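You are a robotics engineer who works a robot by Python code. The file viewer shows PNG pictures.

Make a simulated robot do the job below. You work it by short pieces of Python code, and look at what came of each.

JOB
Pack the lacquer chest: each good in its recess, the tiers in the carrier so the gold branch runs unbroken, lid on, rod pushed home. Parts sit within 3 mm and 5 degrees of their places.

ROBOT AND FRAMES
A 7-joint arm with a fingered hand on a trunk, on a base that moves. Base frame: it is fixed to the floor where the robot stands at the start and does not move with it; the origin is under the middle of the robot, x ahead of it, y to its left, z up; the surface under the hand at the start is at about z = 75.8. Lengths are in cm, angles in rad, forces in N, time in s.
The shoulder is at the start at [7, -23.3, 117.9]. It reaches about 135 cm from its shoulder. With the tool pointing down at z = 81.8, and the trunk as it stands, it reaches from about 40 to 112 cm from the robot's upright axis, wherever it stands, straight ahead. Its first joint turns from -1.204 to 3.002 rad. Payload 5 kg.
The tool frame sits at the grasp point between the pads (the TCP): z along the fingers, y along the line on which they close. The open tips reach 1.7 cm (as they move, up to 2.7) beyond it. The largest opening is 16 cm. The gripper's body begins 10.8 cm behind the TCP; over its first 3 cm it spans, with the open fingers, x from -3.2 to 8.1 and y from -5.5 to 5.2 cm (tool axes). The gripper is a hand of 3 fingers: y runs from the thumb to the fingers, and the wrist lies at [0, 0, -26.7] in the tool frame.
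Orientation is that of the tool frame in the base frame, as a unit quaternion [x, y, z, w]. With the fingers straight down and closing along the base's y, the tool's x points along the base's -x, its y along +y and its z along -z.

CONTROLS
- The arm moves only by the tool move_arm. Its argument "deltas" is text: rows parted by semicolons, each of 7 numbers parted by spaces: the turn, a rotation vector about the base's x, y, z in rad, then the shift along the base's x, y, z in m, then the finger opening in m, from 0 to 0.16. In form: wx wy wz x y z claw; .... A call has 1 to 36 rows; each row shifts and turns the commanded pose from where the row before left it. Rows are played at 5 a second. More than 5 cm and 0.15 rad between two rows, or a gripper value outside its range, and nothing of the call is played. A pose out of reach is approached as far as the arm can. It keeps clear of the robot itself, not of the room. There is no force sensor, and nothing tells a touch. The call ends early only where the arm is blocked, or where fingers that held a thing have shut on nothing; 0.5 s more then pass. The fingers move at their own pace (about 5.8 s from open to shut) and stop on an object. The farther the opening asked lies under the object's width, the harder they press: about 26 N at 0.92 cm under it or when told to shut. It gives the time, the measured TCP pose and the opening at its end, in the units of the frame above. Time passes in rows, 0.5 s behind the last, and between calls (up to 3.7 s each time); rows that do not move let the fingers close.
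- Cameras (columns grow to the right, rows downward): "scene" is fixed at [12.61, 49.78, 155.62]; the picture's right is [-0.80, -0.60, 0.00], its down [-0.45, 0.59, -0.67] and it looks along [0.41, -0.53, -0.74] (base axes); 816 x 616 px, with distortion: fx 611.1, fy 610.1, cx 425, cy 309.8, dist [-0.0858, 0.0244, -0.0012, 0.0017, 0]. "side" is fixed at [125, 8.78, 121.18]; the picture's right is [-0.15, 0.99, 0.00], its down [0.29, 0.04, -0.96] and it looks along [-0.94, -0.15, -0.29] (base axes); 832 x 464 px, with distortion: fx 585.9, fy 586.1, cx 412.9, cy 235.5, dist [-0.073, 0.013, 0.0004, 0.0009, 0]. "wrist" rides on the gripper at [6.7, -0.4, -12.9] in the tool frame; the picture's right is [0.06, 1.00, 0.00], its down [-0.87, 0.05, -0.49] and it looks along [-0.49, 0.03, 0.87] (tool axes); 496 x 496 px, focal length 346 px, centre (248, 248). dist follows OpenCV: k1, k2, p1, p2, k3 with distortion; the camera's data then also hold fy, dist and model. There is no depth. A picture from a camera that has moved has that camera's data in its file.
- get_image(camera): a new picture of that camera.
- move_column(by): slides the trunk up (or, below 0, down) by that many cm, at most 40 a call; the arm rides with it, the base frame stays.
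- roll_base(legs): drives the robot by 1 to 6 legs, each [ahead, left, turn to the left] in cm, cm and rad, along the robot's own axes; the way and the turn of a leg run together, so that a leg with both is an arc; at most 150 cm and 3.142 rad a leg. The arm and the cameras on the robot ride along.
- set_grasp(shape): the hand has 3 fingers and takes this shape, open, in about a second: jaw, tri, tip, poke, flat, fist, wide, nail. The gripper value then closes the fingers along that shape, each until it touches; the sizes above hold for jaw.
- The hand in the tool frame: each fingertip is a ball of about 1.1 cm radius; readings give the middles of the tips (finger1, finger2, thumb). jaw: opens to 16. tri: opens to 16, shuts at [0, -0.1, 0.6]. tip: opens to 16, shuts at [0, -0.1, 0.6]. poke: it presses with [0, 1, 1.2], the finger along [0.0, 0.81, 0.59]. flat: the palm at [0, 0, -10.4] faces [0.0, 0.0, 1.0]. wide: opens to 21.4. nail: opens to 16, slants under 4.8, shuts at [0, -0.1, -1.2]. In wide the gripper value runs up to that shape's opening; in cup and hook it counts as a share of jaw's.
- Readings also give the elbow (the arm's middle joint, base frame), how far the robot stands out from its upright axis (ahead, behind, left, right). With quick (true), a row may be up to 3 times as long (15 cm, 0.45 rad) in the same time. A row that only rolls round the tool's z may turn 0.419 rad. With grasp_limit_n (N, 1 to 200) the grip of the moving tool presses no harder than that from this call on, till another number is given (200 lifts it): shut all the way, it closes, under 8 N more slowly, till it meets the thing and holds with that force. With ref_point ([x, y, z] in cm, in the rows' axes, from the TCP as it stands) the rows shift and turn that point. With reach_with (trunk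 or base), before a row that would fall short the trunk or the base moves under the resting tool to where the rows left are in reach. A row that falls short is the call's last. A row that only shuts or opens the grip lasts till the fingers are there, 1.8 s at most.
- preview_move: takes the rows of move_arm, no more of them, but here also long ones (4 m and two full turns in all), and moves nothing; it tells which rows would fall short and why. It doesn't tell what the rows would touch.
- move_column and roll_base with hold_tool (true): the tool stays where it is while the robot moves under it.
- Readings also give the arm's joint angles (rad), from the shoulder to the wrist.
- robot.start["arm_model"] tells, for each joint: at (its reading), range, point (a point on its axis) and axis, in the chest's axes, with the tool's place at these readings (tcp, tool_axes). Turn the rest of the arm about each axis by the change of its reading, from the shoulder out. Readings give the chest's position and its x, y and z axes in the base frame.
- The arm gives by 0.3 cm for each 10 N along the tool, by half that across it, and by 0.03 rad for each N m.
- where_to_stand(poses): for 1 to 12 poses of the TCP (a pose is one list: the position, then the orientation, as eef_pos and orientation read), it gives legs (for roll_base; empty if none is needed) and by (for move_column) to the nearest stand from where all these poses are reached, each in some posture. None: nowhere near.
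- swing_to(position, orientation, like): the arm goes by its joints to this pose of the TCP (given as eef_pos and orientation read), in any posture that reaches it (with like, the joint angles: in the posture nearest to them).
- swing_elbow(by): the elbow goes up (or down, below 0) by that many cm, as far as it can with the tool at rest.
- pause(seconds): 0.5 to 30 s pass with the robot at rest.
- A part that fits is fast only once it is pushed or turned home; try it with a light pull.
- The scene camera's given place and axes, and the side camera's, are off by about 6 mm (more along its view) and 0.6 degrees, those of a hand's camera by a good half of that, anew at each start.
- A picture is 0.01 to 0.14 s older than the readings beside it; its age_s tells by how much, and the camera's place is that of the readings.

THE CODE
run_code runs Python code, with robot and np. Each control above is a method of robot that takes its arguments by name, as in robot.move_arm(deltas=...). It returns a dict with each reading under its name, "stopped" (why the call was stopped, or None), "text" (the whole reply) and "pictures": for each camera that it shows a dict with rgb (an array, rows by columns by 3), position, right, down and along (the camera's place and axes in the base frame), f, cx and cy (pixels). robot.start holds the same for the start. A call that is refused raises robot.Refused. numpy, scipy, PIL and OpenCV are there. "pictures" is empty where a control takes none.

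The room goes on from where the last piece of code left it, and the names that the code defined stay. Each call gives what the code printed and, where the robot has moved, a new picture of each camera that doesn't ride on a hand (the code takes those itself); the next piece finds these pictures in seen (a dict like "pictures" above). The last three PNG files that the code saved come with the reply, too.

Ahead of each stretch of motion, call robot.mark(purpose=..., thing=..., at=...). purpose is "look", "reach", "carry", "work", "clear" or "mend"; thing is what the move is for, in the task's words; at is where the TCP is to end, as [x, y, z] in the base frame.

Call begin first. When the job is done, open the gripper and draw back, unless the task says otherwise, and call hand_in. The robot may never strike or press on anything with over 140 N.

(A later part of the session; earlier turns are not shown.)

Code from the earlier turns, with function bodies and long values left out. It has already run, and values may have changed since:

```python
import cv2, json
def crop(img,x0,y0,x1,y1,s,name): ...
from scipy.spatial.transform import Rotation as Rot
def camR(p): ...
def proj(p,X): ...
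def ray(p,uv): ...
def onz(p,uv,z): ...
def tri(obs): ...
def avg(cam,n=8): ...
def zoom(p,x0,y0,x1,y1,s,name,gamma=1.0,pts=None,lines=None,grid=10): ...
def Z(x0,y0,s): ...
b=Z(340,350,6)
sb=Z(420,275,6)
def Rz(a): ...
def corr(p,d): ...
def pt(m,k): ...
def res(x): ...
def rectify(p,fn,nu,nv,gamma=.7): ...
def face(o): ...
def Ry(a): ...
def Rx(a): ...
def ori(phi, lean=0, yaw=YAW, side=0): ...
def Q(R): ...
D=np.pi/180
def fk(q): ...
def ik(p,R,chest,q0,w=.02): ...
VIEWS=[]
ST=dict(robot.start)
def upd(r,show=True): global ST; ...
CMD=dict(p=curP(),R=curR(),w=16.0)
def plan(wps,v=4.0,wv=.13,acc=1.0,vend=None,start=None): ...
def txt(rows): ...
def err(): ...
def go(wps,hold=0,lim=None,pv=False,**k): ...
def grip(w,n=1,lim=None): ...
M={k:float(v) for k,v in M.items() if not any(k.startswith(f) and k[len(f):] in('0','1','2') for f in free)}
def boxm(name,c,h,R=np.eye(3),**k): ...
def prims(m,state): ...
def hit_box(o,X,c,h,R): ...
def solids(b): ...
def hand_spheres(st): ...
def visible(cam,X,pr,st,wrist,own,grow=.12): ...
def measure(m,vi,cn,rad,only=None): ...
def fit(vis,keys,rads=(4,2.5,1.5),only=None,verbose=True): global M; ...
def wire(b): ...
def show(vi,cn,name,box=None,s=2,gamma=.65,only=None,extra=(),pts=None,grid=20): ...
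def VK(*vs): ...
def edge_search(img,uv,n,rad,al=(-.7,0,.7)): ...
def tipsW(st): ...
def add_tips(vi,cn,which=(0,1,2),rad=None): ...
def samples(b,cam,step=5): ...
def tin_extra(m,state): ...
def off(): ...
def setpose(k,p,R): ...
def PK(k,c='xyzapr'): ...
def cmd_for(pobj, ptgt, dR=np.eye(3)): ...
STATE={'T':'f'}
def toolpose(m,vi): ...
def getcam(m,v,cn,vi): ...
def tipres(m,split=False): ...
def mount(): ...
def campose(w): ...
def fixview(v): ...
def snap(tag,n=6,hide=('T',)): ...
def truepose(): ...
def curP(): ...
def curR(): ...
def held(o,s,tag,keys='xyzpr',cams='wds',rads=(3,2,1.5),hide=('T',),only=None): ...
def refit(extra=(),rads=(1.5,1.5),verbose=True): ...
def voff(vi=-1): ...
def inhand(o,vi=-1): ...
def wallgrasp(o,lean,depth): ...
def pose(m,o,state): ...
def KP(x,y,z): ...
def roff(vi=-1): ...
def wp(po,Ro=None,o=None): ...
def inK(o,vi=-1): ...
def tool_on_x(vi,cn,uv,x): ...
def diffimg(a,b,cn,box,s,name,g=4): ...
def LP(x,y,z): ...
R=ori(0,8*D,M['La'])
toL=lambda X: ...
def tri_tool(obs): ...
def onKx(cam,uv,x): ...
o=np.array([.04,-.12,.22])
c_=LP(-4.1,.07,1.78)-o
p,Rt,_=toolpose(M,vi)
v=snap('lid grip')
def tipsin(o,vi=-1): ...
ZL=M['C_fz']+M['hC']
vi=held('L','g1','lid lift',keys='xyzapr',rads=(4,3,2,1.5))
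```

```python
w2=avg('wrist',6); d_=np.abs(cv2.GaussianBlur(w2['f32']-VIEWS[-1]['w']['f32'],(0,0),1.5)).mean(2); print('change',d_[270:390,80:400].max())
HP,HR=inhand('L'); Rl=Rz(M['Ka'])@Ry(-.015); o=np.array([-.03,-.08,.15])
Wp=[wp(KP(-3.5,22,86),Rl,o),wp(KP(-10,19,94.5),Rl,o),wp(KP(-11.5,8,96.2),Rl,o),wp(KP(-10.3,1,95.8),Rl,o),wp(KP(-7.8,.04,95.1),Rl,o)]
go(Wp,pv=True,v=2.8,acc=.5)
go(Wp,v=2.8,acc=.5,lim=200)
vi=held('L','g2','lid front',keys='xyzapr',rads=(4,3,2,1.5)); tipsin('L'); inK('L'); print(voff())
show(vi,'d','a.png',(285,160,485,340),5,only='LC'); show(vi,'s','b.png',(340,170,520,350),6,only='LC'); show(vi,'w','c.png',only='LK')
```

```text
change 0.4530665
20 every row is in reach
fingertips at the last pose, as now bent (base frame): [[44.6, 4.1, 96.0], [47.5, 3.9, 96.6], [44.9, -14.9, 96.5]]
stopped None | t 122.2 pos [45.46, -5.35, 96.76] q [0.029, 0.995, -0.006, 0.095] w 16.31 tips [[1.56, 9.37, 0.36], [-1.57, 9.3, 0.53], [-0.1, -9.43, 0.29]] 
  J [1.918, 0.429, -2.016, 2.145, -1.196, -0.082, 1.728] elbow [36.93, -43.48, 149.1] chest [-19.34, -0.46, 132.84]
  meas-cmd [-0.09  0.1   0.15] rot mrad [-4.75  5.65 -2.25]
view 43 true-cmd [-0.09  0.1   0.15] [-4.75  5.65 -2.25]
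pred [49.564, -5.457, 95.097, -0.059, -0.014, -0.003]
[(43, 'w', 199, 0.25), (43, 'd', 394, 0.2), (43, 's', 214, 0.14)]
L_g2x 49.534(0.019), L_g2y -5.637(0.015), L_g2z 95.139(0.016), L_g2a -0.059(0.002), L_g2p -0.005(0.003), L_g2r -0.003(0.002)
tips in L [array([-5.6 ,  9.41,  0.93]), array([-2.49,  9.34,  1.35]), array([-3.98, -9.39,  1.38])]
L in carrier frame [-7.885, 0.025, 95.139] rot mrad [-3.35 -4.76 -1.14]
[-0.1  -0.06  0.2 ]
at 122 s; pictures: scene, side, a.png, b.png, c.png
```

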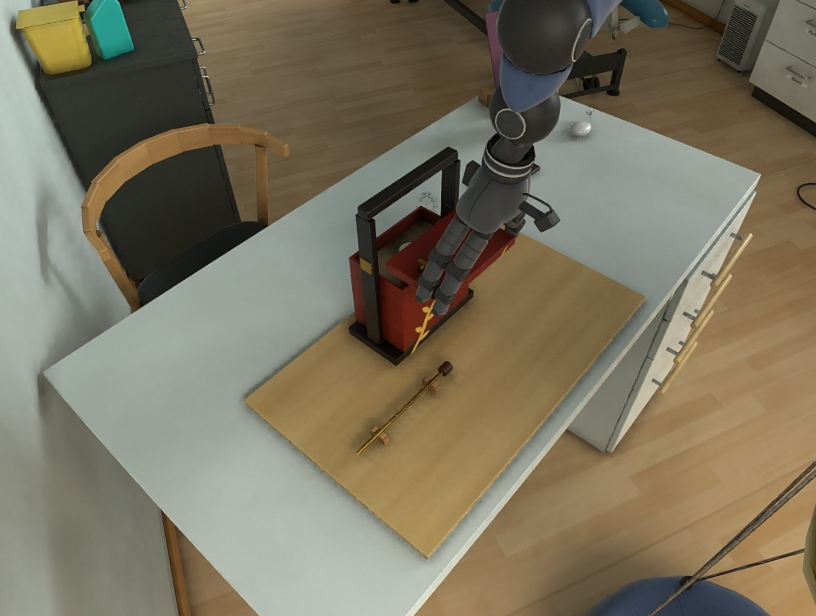

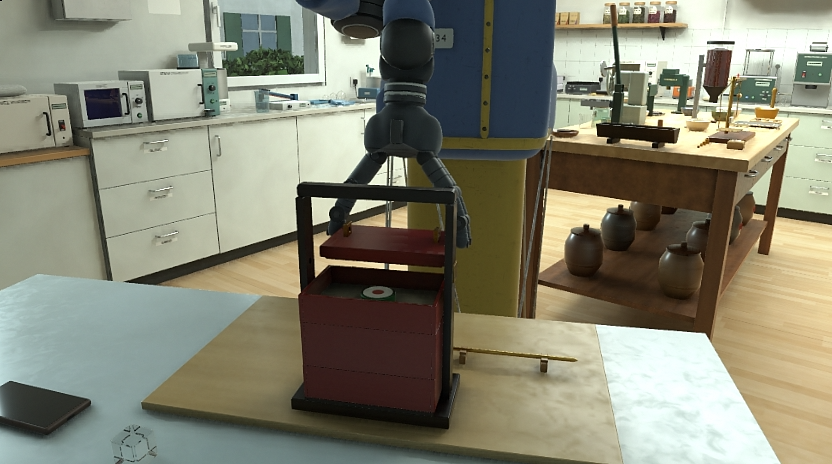

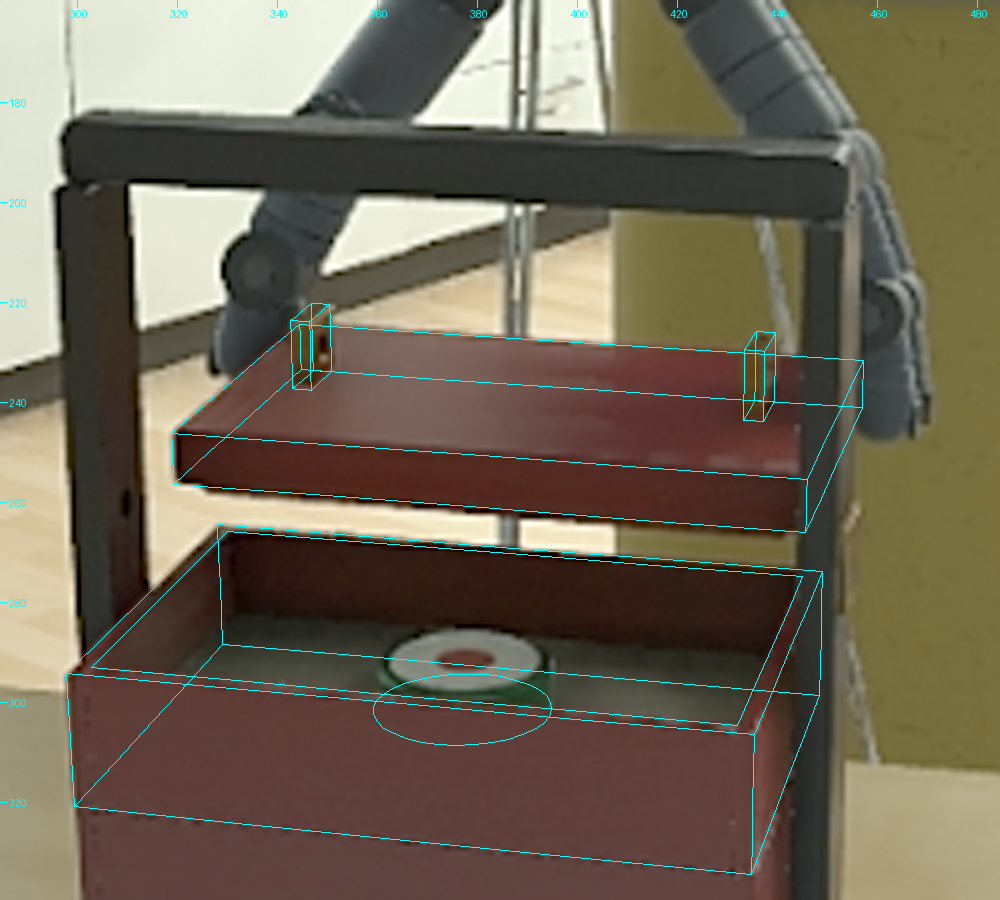

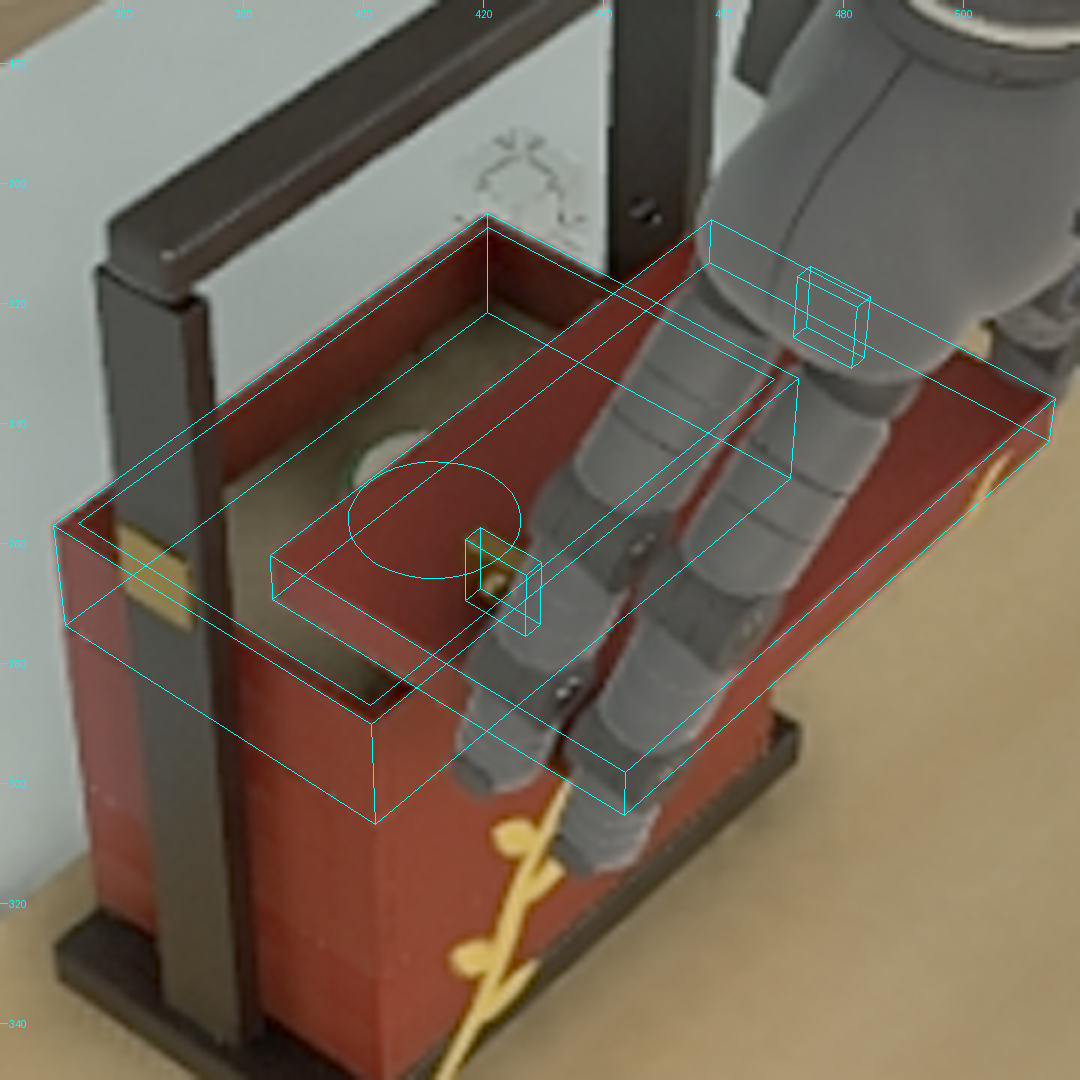

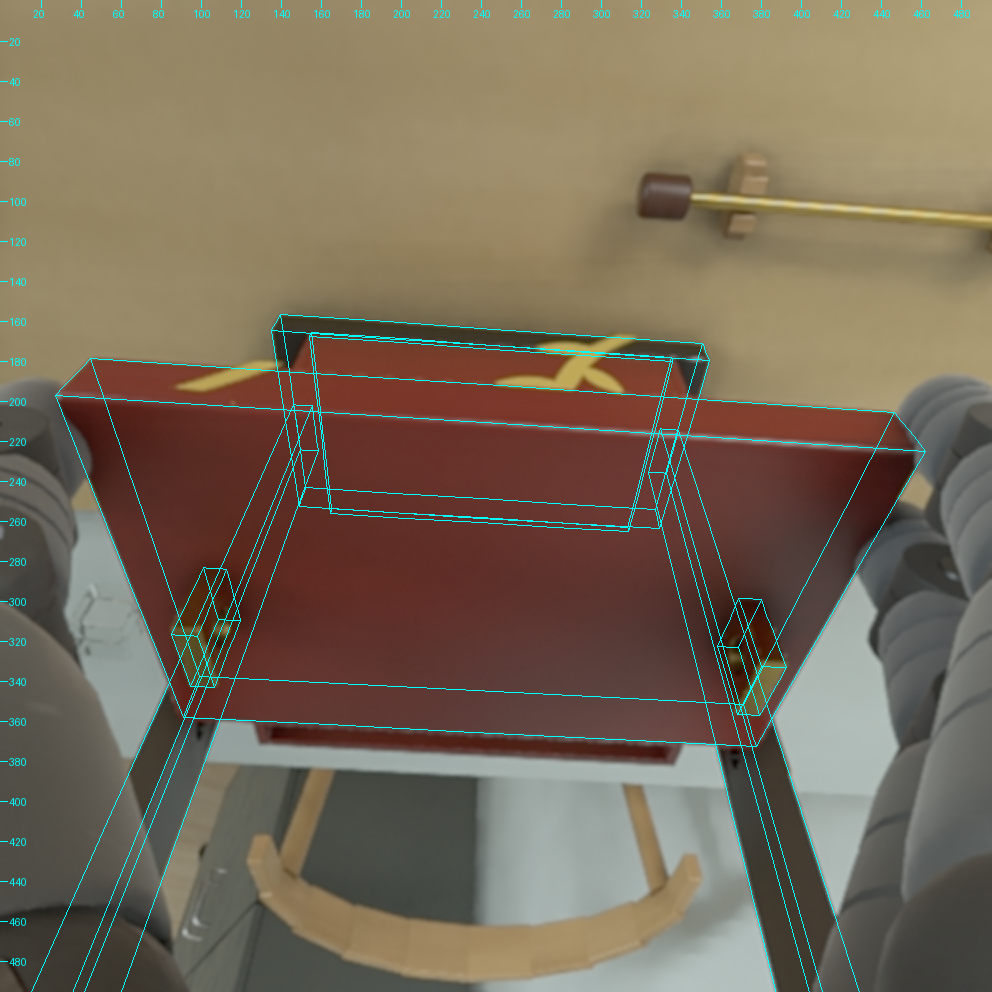

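```python
HP,HR=inhand('L'); Rl=Rz(M['Ka']-.001); o=np.array([-.04,-.06,.16])
go([wp(KP(-5.5,.03,94.9),Rl,o),wp(KP(-.9,.03,94.25),Rl,o),wp(KP(-.15,.03,93.72),Rl,o)],v=1.5,acc=.45,vend=.35)
vi=held('L','g3','lid above',keys='xyzapr'); inK('L'); inK('C'); print(voff(),ZL)
show(vi,'d','a.png',(285,220,485,340),6,only='LC'); zoom(VIEWS[vi]['s'],340,190,490,330,7,'b.png',.55); show(vi,'w','c.png',only='LC')
```

```text
stopped None | t 124.7 pos [53.06, -5.72, 95.26] q [0.029, 0.995, -0.003, 0.096] w 16.31 tips [[1.56, 9.37, 0.36], [-1.57, 9.3, 0.53], [-0.1, -9.43, 0.29]] 
  J [1.883, 0.428, -2.035, 1.972, -1.162, -0.063, 1.566] elbow [37.55, -43.57, 147.4] chest [-19.31, -0.43, 132.95]
  meas-cmd [-0.07  0.09  0.13] rot mrad [-1.48 -1.36  0.35]
view 44 true-cmd [-0.07  0.09  0.13] [-1.48 -1.36  0.35]
pred [57.24, -5.91, 93.718, -0.055, -0.007, 0.003]
[(44, 'w', 252, 0.37), (44, 'd', 294, 0.32), (44, 's', 175, 0.17)]
L_g3x 57.185(0.017), L_g3y -6.074(0.010), L_g3z 93.704(0.017), L_g3a -0.057(0.003), L_g3p -0.010(0.003), L_g3r 0.000(0.002)
L in carrier frame [-0.222, 0.032, 93.704] rot mrad [  0.45 -10.07   0.34]
C in carrier frame [-0.121, 0.029, 89.375] rot mrad [-0.91 -1.01 -2.6 ]
[-0.08 -0.08  0.12] 92.93109351712559
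at 125 s; pictures: scene, side, a.png, b.png, c.png
```

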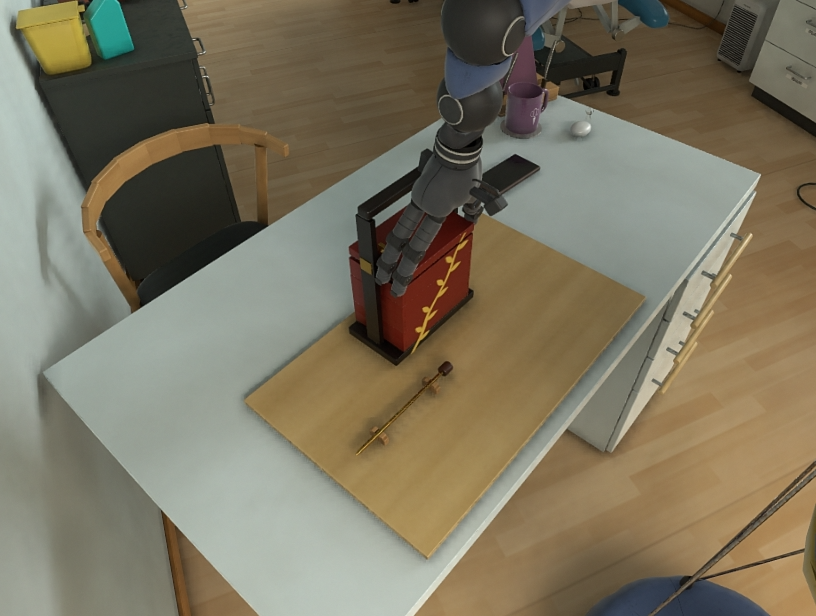

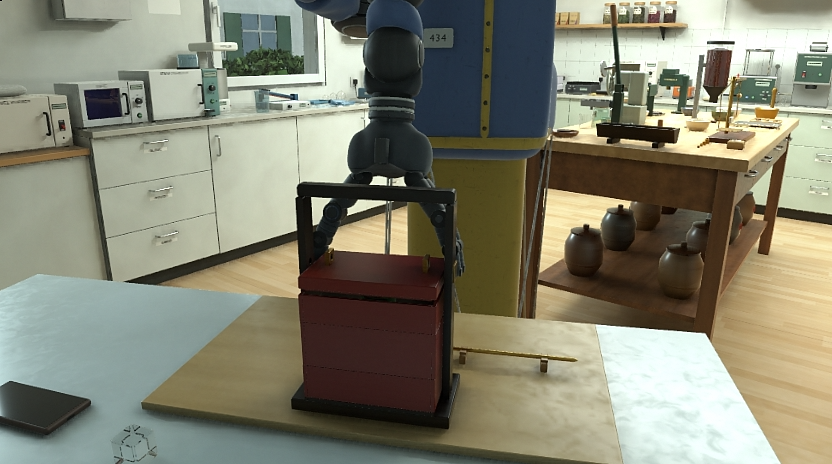

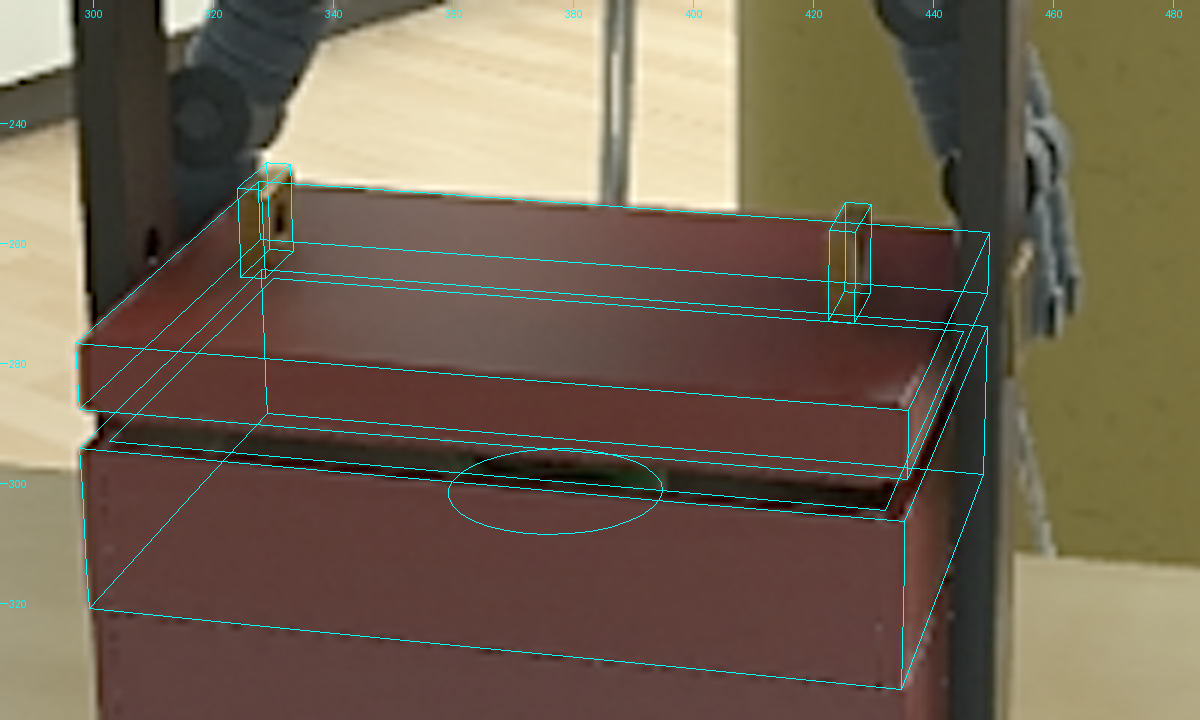

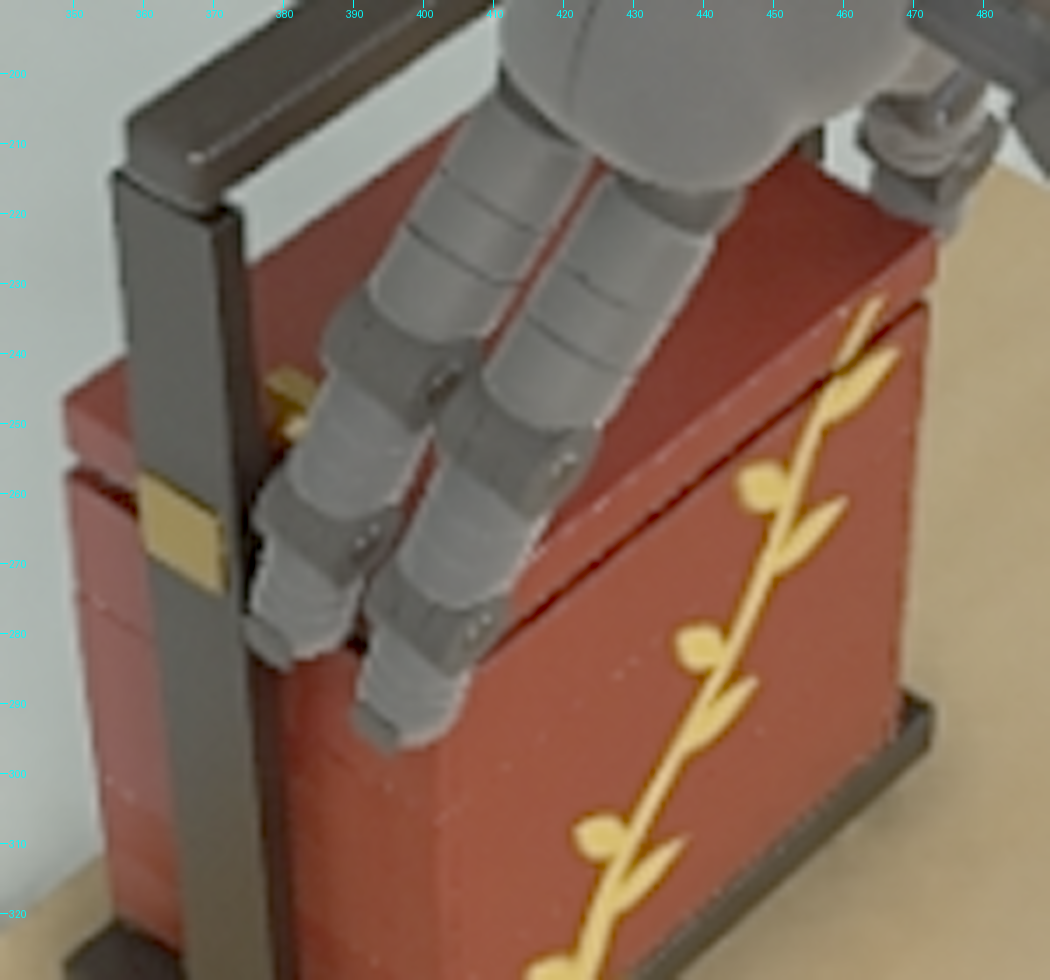

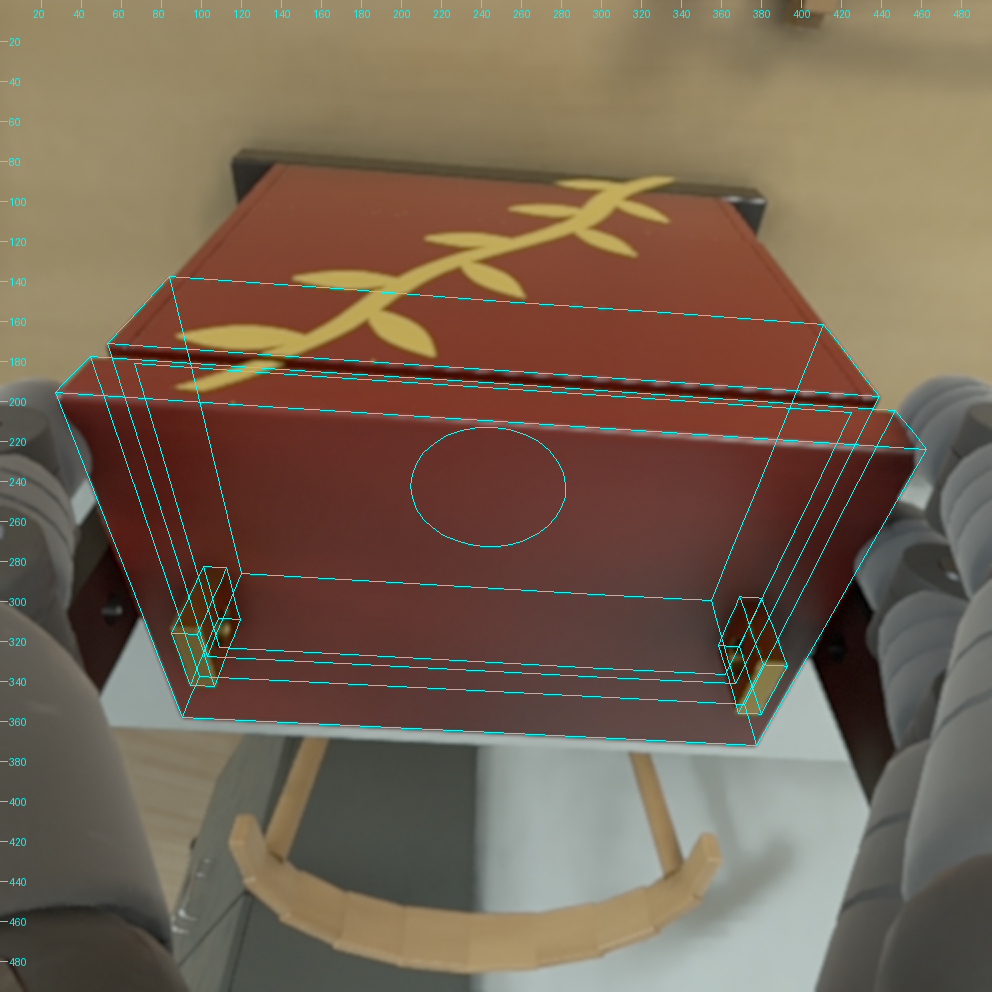

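```python
HP,HR=inhand('L'); p=CMD['p']
go([(p+[.11,0,-.2],Rz(-.002)@Ry(.007)@CMD['R']),(p+[.11,0,-.8],None)],v=.4,acc=.2)
vi=held('L','g4','lid down',keys='xyzapr'); inK('L'); print(voff(),ZL)
zoom(VIEWS[vi]['d'],285,220,485,340,6,'a.png',.5); zoom(VIEWS[vi]['s'],340,190,490,330,7,'b.png',.55); zoom(VIEWS[vi]['w'],0,60,496,400,2,'c.png',.6)
```

```text
stopped None | t 125.9 pos [53.08, -5.8, 94.64] q [0.028, 0.995, -0.003, 0.092] w 16.31 tips [[1.56, 9.37, 0.36], [-1.57, 9.3, 0.53], [-0.02, -9.62, 0.27]] 
  J [1.873, 0.426, -2.037, 1.958, -1.159, -0.059, 1.555] elbow [38.0, -43.27, 146.84] chest [-19.48, -0.41, 132.93]
  meas-cmd [-0.03  0.02  0.27] rot mrad [-2.54 -0.73 -1.1 ]
view 45 true-cmd [-0.03  0.02  0.27] [-2.54 -0.73 -1.1 ]
pred [57.339, -5.989, 93.027, -0.06, -0.002, -0.001]
[(45, 'w', 250, 0.33), (45, 'd', 276, 0.25), (45, 's', 161, 0.16)]
L_g4x 57.336(0.016), L_g4y -6.076(0.010), L_g4z 93.091(0.014), L_g4a -0.061(0.002), L_g4p -0.000(0.003), L_g4r -0.001(0.002)
L in carrier frame [-0.071, 0.038, 93.091] rot mrad [-0.76 -0.06 -2.74]
[-0.05 -0.08  0.33] 92.93109351712559
at 126 s; pictures: scene, side, a.png, b.png, c.png
```

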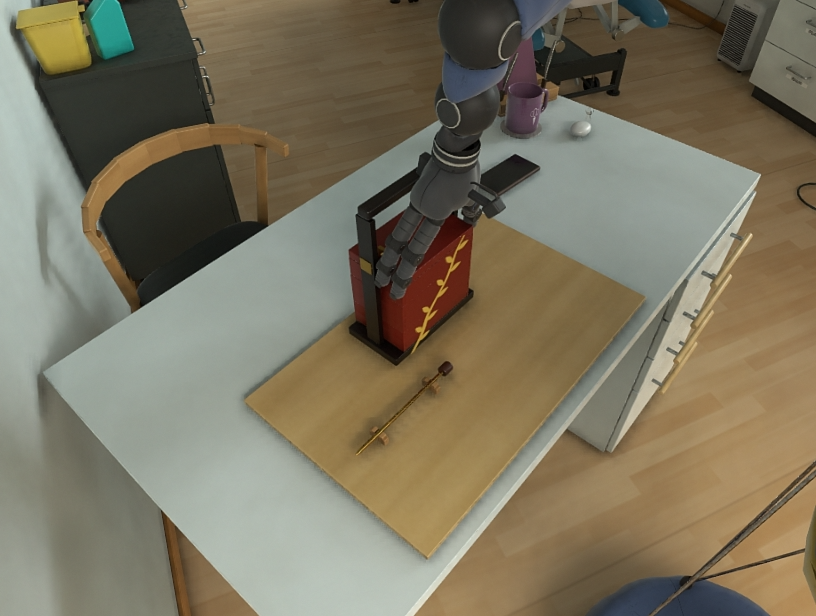

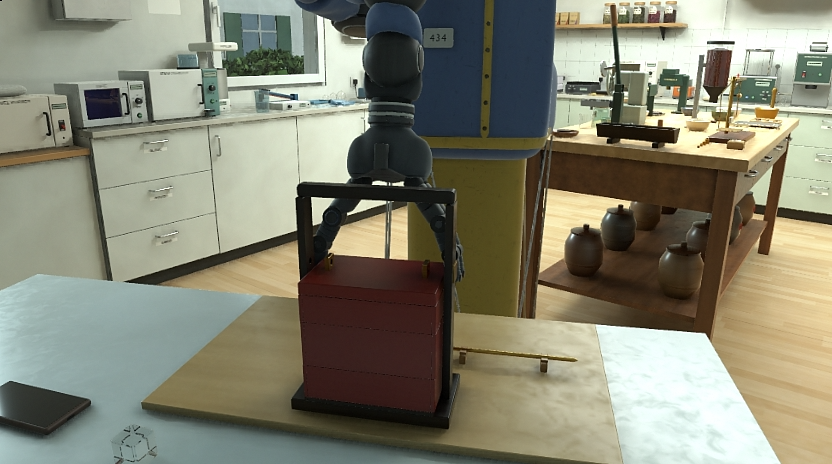

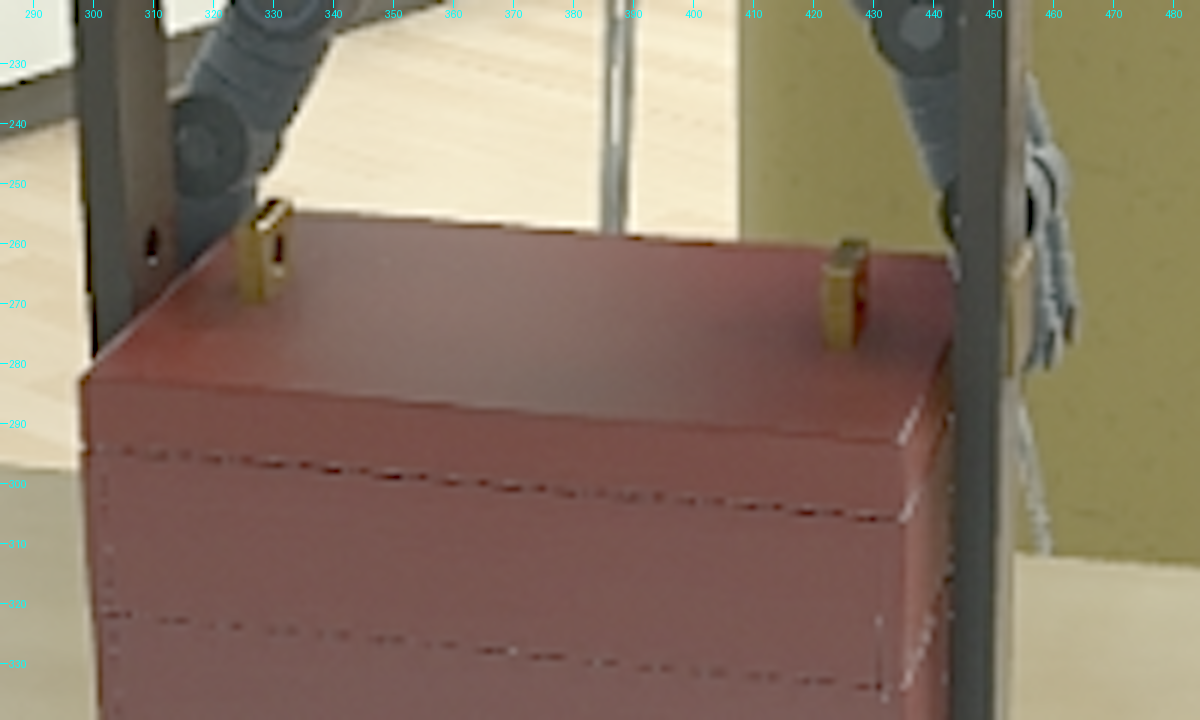

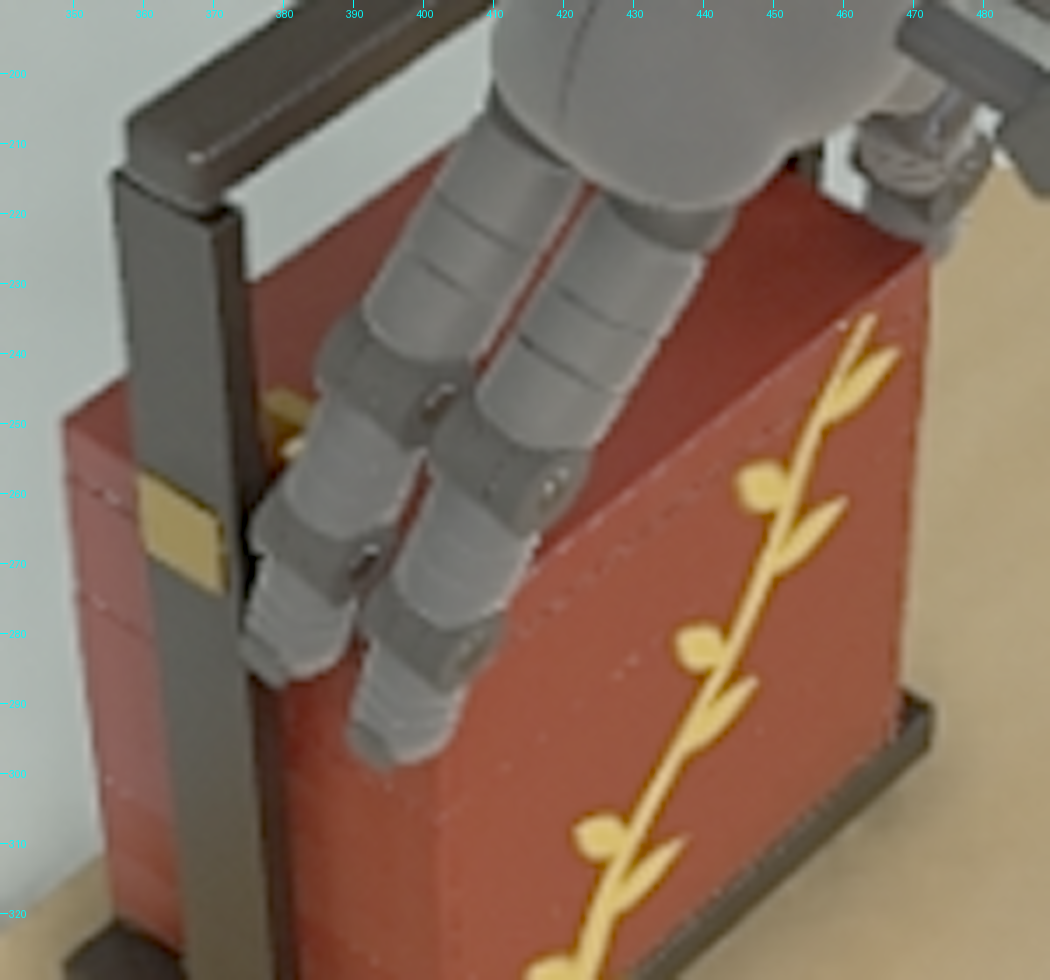

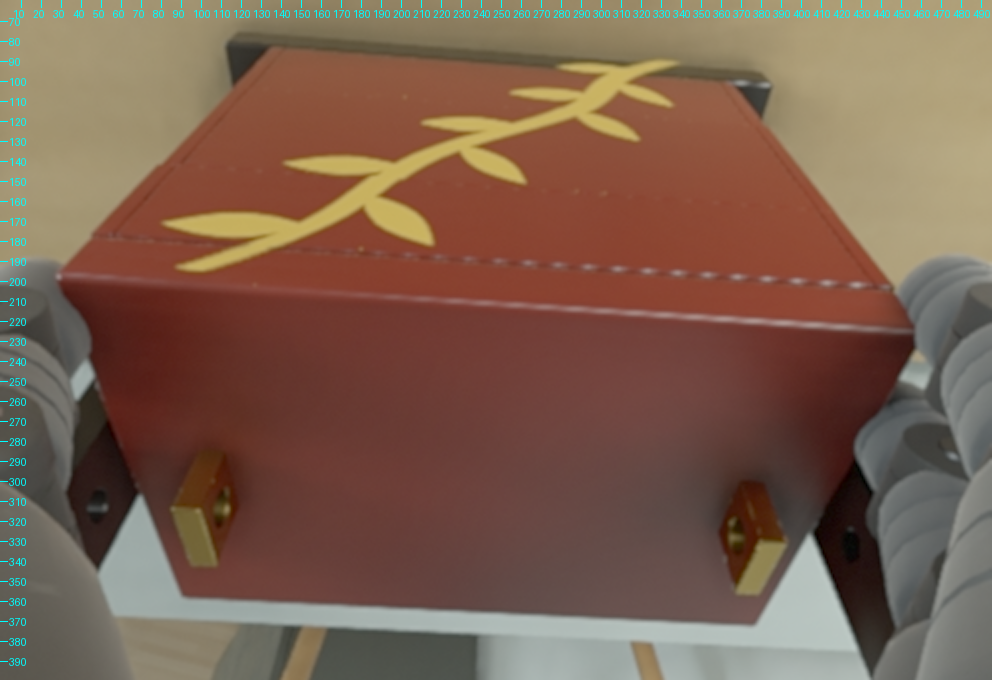

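```python
zoom(VIEWS[38]['w'],125,75,410,175,5,'a.png',.7)
v=VIEWS[45]; v['w'].update({k:x for k,x in avg('wrist',30).items() if k in('rgb','f32')})
zoom(v['w'],25,275,135,355,10,'b.png',.45,grid=5); zoom(v['w'],345,290,455,370,10,'c.png',.45,grid=5)
```

```text
at 126 s; pictures: a.png, b.png, c.png
```

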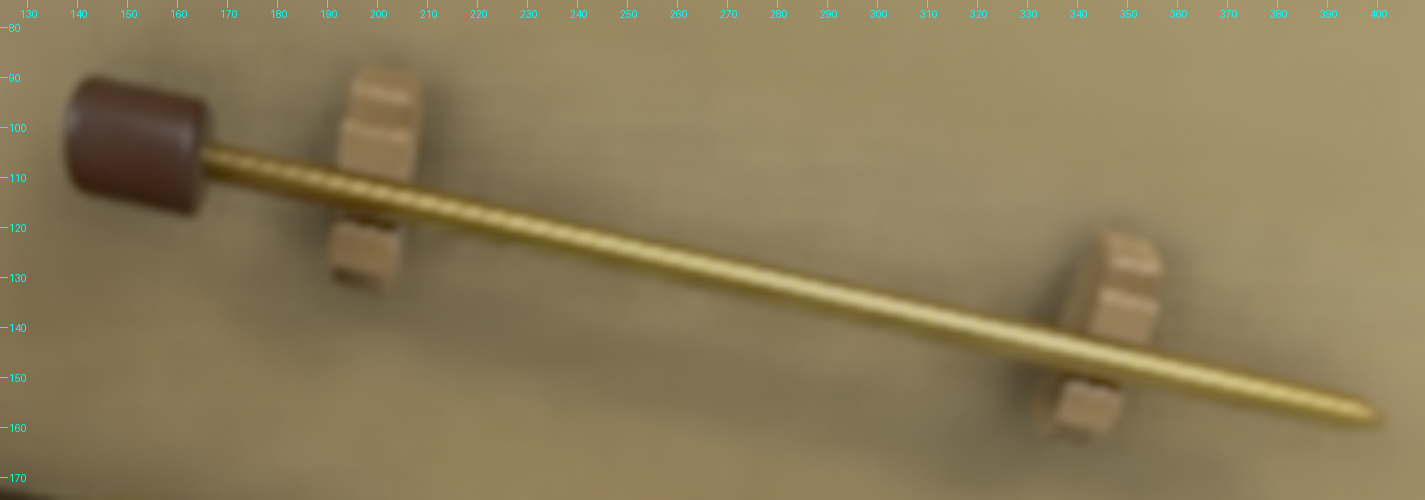

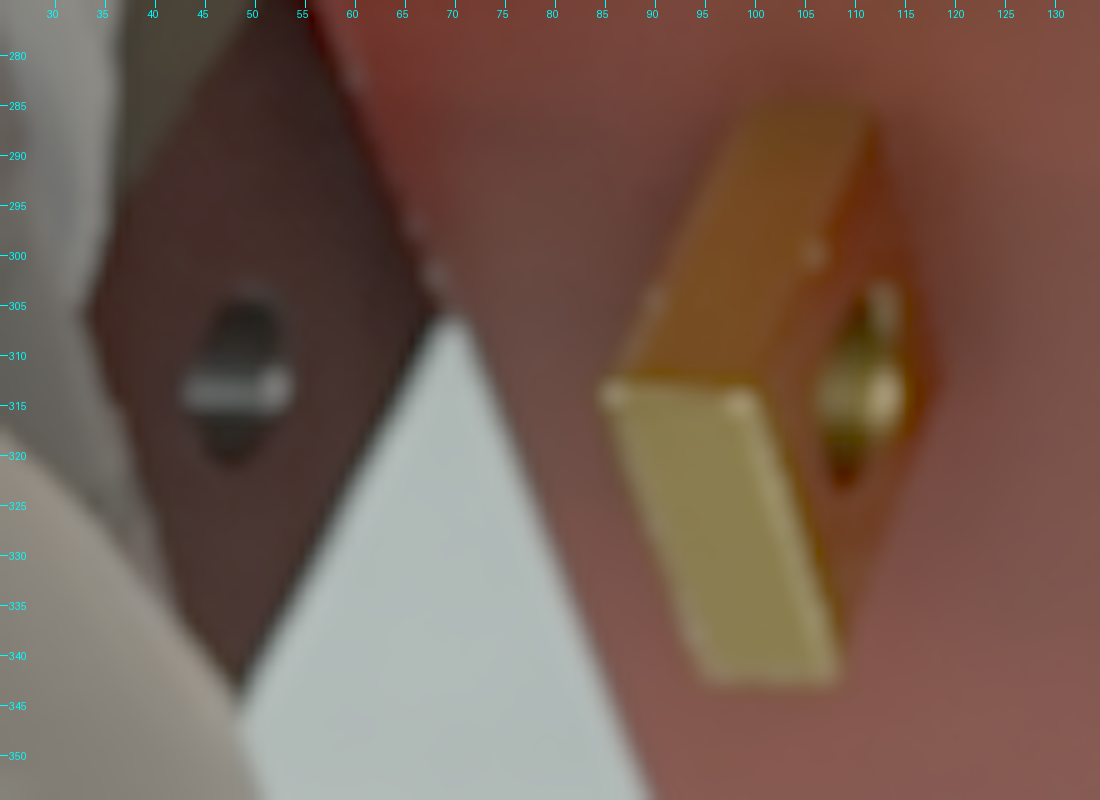

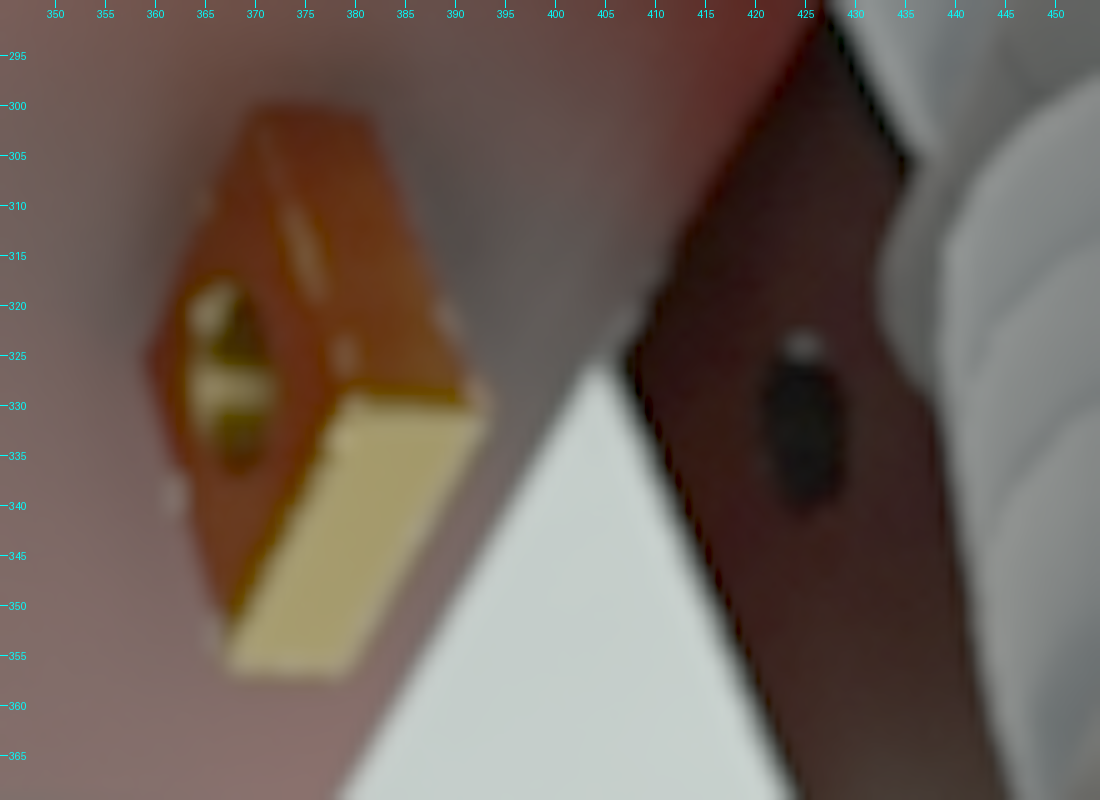

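```python
def onKy(cam,uv,y):
    Rk=Rz(M['Ka']);o=Rk.T@(cam['position']-KP(0,0,0));d=Rk.T@ray(cam,uv);return o+d*(y-o[1])/d[1]
cw=getcam(M,VIEWS[45],'w',45); zb_=Z(25,275,10); zc_=Z(345,290,10)
for n,uvs,y in(('postR',[zb_(239,376),zb_(250,288),zb_(228,466)],-M['pin']),('eyeR',[zb_(862,386),zb_(880,282),zb_(843,490)],-6.02),('eyeL',[zc_(230,378),zc_(222,281),zc_(238,476)],6.09),('postL',[zc_(804,422),zc_(802,329),zc_(806,516)],M['pin'])):
    X=onKy(cw,uvs[0],y); L_=(KP(X[0],X[1],X[2])-cw['position'])@cw['along']; print(n,X,'dia',np.linalg.norm(np.subtract(uvs[1],uvs[2]))*L_/cw['f'])
cd=getcam(M,VIEWS[45],'d',45); zz=Z(285,220,6)
print('side postR',onKy(cd,zz(152,246),-M['pin']),onKx(cd,zz(152,246),0),'eyeR',onKx(cd,zz(279,253),-.08))
c2=getcam(M,VIEWS[2],'w',2); print('v2 postL',onKx(c2,(334.5,357.7),0))
c43=getcam(M,VIEWS[43],'w',43); print('v43',onKx(c43,(367.2,379.5),0),onKx(c43,(99.7,363.3),0))
# rod model: origin at the knob's inner face, axis +y
M.update(Rr=.25,RL=19.4,Rkr=.85,Rkl=1.9)
def rodobs(m,key,vi,cn,rad,segs):
    v=VIEWS[vi];cam=getcam(m,v,cn,vi); out=[]; p0,ax=rodpose(m,key); pr=prims(m,v.get('state',{}))
    for kind,ss in segs:
        for sg in(-1,1):
            s=np.array(ss,float); X=rodpts(m,key,cam,kind,s,sg); uv=proj(cam,X)
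            n=uv-proj(cam,p0+s[:,None]*ax); t=proj(cam,X+.1*ax)-uv; t/=np.linalg.norm(t,axis=1)[:,None]; n-=t*(n*t).sum(1)[:,None]; n/=np.linalg.norm(n,axis=1)[:,None]
            H,Wd=cam['rgb'].shape[:2]; ok=(uv[:,0]>6)&(uv[:,0]<Wd-7)&(uv[:,1]>6)&(uv[:,1]<H-7)&((X-cam['position'])@cam['along']>3)
            ok&=visible(cam,X,pr,v['st'],cn=='w',dict(n='R',o='R'))
            if ok.sum()<1: continue
            q,good,g_=edge_search(cam['f32'],uv[ok],n[ok],rad,al=(-2,-1,0,1,2)); good&=g_>7
            if good.any(): out.append((vi,cn,kind,s[ok][good],sg,q[good],n[ok][good]))
    return out
def rodpose(m,k): return np.array([m[k+'x'],m[k+'y'],m[k+'z']]),Rz(m[k+'a'])@Rx(m[k+'r'])@[0,1,0]
def rodpts(m,k,cam,kind,s,sg):
    p0,ax=rodpose(m,k); C=p0+s[:,None]*ax; n=np.cross(C-cam['position'],ax); n/=np.linalg.norm(n,axis=1)[:,None]; return C+sg*m[kind]*n
z38=Z(125,75,5); c38=getcam(M,VIEWS[38],'w',38); cs0=getcam(M,VIEWS[0],'s',0); cd0=getcam(M,VIEWS[0],'d',0); c1=getcam(M,VIEWS[1],'w',1); c5=getcam(M,VIEWS[5],'w',5); c16=getcam(M,VIEWS[16],'w',16)
tip,r_=tri([(c38,z38(1388,414)),(cs0,b(95,633)),(cd0,sb(949,508)),(c5,(321.3,315.1))]); print('tip',tip,r_)
kn,r_=tri([(c38,z38(137,146)),(cs0,b(634,112)),(c43,(332,97.7)),(c16,(323.5,309.3))]); print('knob centre',kn,r_,np.linalg.norm(tip-kn))
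zr=(tip[2]+kn[2])/2
for n,uv in dict(kend=z38(66,130),kin=z38(205,158),ktop=z38(150,86),kbot=z38(130,204),s1=z38(375,190),s1a=z38(338,180),s1b=z38(412,200),s2=z38(1112,352),r1=z38(600,222),r2=z38(592,260)).items(): print(n,onz(c38,uv,zr))
```

```text
postR [ 0.05 -8.83 95.91] dia 0.8245005384842737
eyeR [-0.   -6.02 95.82] dia 0.9794193859936959
eyeL [ 0.09  6.09 95.78] dia 0.9351285494703351
postL [ 0.05  8.83 95.89] dia 0.8933013374284161
side postR [-0.06 -8.83 95.78] [ 0.   -8.81 95.8 ] eyeR [-0.08 -5.97 95.83]
v2 postL [ 0.    8.85 95.82]
v43 [ 0.    8.8  96.02] [ 0.   -8.84 95.85]
tip [46.31 21.4  78.67] [array([0.5, 0.8]), array([ 0.5, -0.3]), array([-0.4,  0.3]), array([ 0.9, -0.3])]
knob centre [45.17  1.12 78.77] [array([ 1. , -0.2]), array([ 0.2, -0.2]), array([-0.1,  0.1]), array([-0.5,  0.3])] 20.309690954152643
kend [45.15 -0.03 78.72]
kin [45.23  2.06 78.72]
ktop [44.31  1.25 78.72]
kbot [46.1   0.91 78.72]
s1 [45.29  4.67 78.72]
s1a [45.23  4.09 78.72]
s1b [45.35  5.24 78.72]
s2 [45.95 16.56 78.72]
r1 [45.22  8.15 78.72]
r2 [45.82  8.11 78.72]
at 126 s; pictures: none, as the robot has not moved
```

```python
robot.mark(purpose='clear',thing='lid',at=[48.5,-5.5,95.6])
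grip(17.8)
STATE['L']='f'; setpose('L_f',*pose(M,'L',{'L':'g4'})[::-1])
v=snap('lid free'); vi=len(VIEWS)-1; fit([(vi,c) for c in 'wds'],VK(vi)+PK('L_f'),rads=(3,2,1.5)); inK('L')
def clearance(wps,w0=None,**k):
    rows,e=plan(wps,**k); p=CMD['p'].copy();R=CMD['R'].copy();w=ST['width'] if w0 is None else w0; out=[]
    B=[b for b in prims(M,STATE) if b['t']=='b' and b['o'] in 'KABCL']
    for r in rows:
        R=Rot.from_rotvec(r[:3]).as_matrix()@R;p=p+100*r[3:6];w+=np.clip(100*r[6]-w,-.5,.5)
        S,_=hand_spheres(dict(eef_pos=p+[0,0,.15],orientation=Rot.from_matrix(R).as_quat(),fingertips=[[1.5,w/2+1.03,.55],[-1.5,w/2+1.03,.55],[0,-w/2-1.22,.45]]))
        d=min((np.linalg.norm(np.maximum(abs((S[:,:3]-b['c'])@b['R'])-b['h'],0),axis=1)-S[:,3]).min() for b in B); out.append((round(float(w),1),round(float(d),1)))
    print(out)
KN=np.array([45.18,1.07,78.75]); Rg=ori(90*D,10*D,-.056); OFFS=np.array([-.1,-.05,.2]); tgt=KN+[0,0,.08]-Rg@[0,0,.53]; c_=tgt-OFFS; p=CMD['p']
Wp=[(p+[-4.5,.25,1],None,17.8),([44.5,-3,94],ori(20*D,10*D),2.7),([43,0,89],ori(62*D,10*D)),([43.8,1.1,84.5],ori(88*D,10*D)),(c_+[0,0,2.7],Rg)]
kw=dict(v=1.4,wv=.075,acc=.5,vend=.3)
clearance(Wp,**kw); go(Wp,pv=True,**kw)
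zoom(v['d'],285,220,485,340,6,'a.png',.5)
```

```text
stopped None | t 127.3 pos [53.26, -5.74, 94.35] q [0.028, 0.995, -0.002, 0.093] w 17.77 tips [[1.46, 10.01, 0.06], [-1.51, 10.02, 0.1], [-0.03, -10.19, -0.13]] 
  J [1.869, 0.428, -2.037, 1.958, -1.157, -0.065, 1.555] elbow [37.83, -43.36, 146.3] chest [-19.43, -0.43, 132.92]
  meas-cmd [-0.04 -0.04 -0.05] rot mrad [-1.   -0.15  0.51]
view 46 true-cmd [-0.04 -0.04 -0.05] [-1.   -0.15  0.51]
[(46, 'w', 266, 0.31), (46, 'd', 283, 0.26), (46, 's', 163, 0.16)]
L_fx 57.363(0.013), L_fy -6.082(0.010), L_fz 93.087(0.014), L_fa -0.061(0.002), L_fp -0.001(0.002), L_fr -0.001(0.002)
L in carrier frame [-0.044, 0.033, 93.087] rot mrad [-1.2  -1.22 -2.97]
[(17.8, 0.0), (17.8, 0.2), (17.8, 0.3), (17.8, 0.5), (17.3, 1.3), (16.8, 2.9), (16.3, 3.4), (15.8, 3.5), (15.3, 3.6), (14.8, 3.5), (14.3, 3.3), (13.8, 3.1), (13.3, 2.9), (12.8, 2.8), (12.3, 2.8), (11.8, 2.7), (11.3, 2.6), (10.8, 2.5), (10.3, 2.4), (9.8, 2.4), (9.3, 2.3), (8.8, 2.3), (8.3, 2.3), (7.8, 2.2), (7.3, 2.2), (6.8, 2.1), (6.3, 1.7), (5.8, 1.4), (5.3, 1.1), (4.8, 1.0), (4.3, 1.0)]
31 every row is in reach
fingertips at the last pose, as now bent (base frame): [[35.2, 0.2, 80.1], [35.4, 3.2, 80.1], [55.1, 0.6, 83.9]]
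at 127 s; pictures: scene, side, a.png
```

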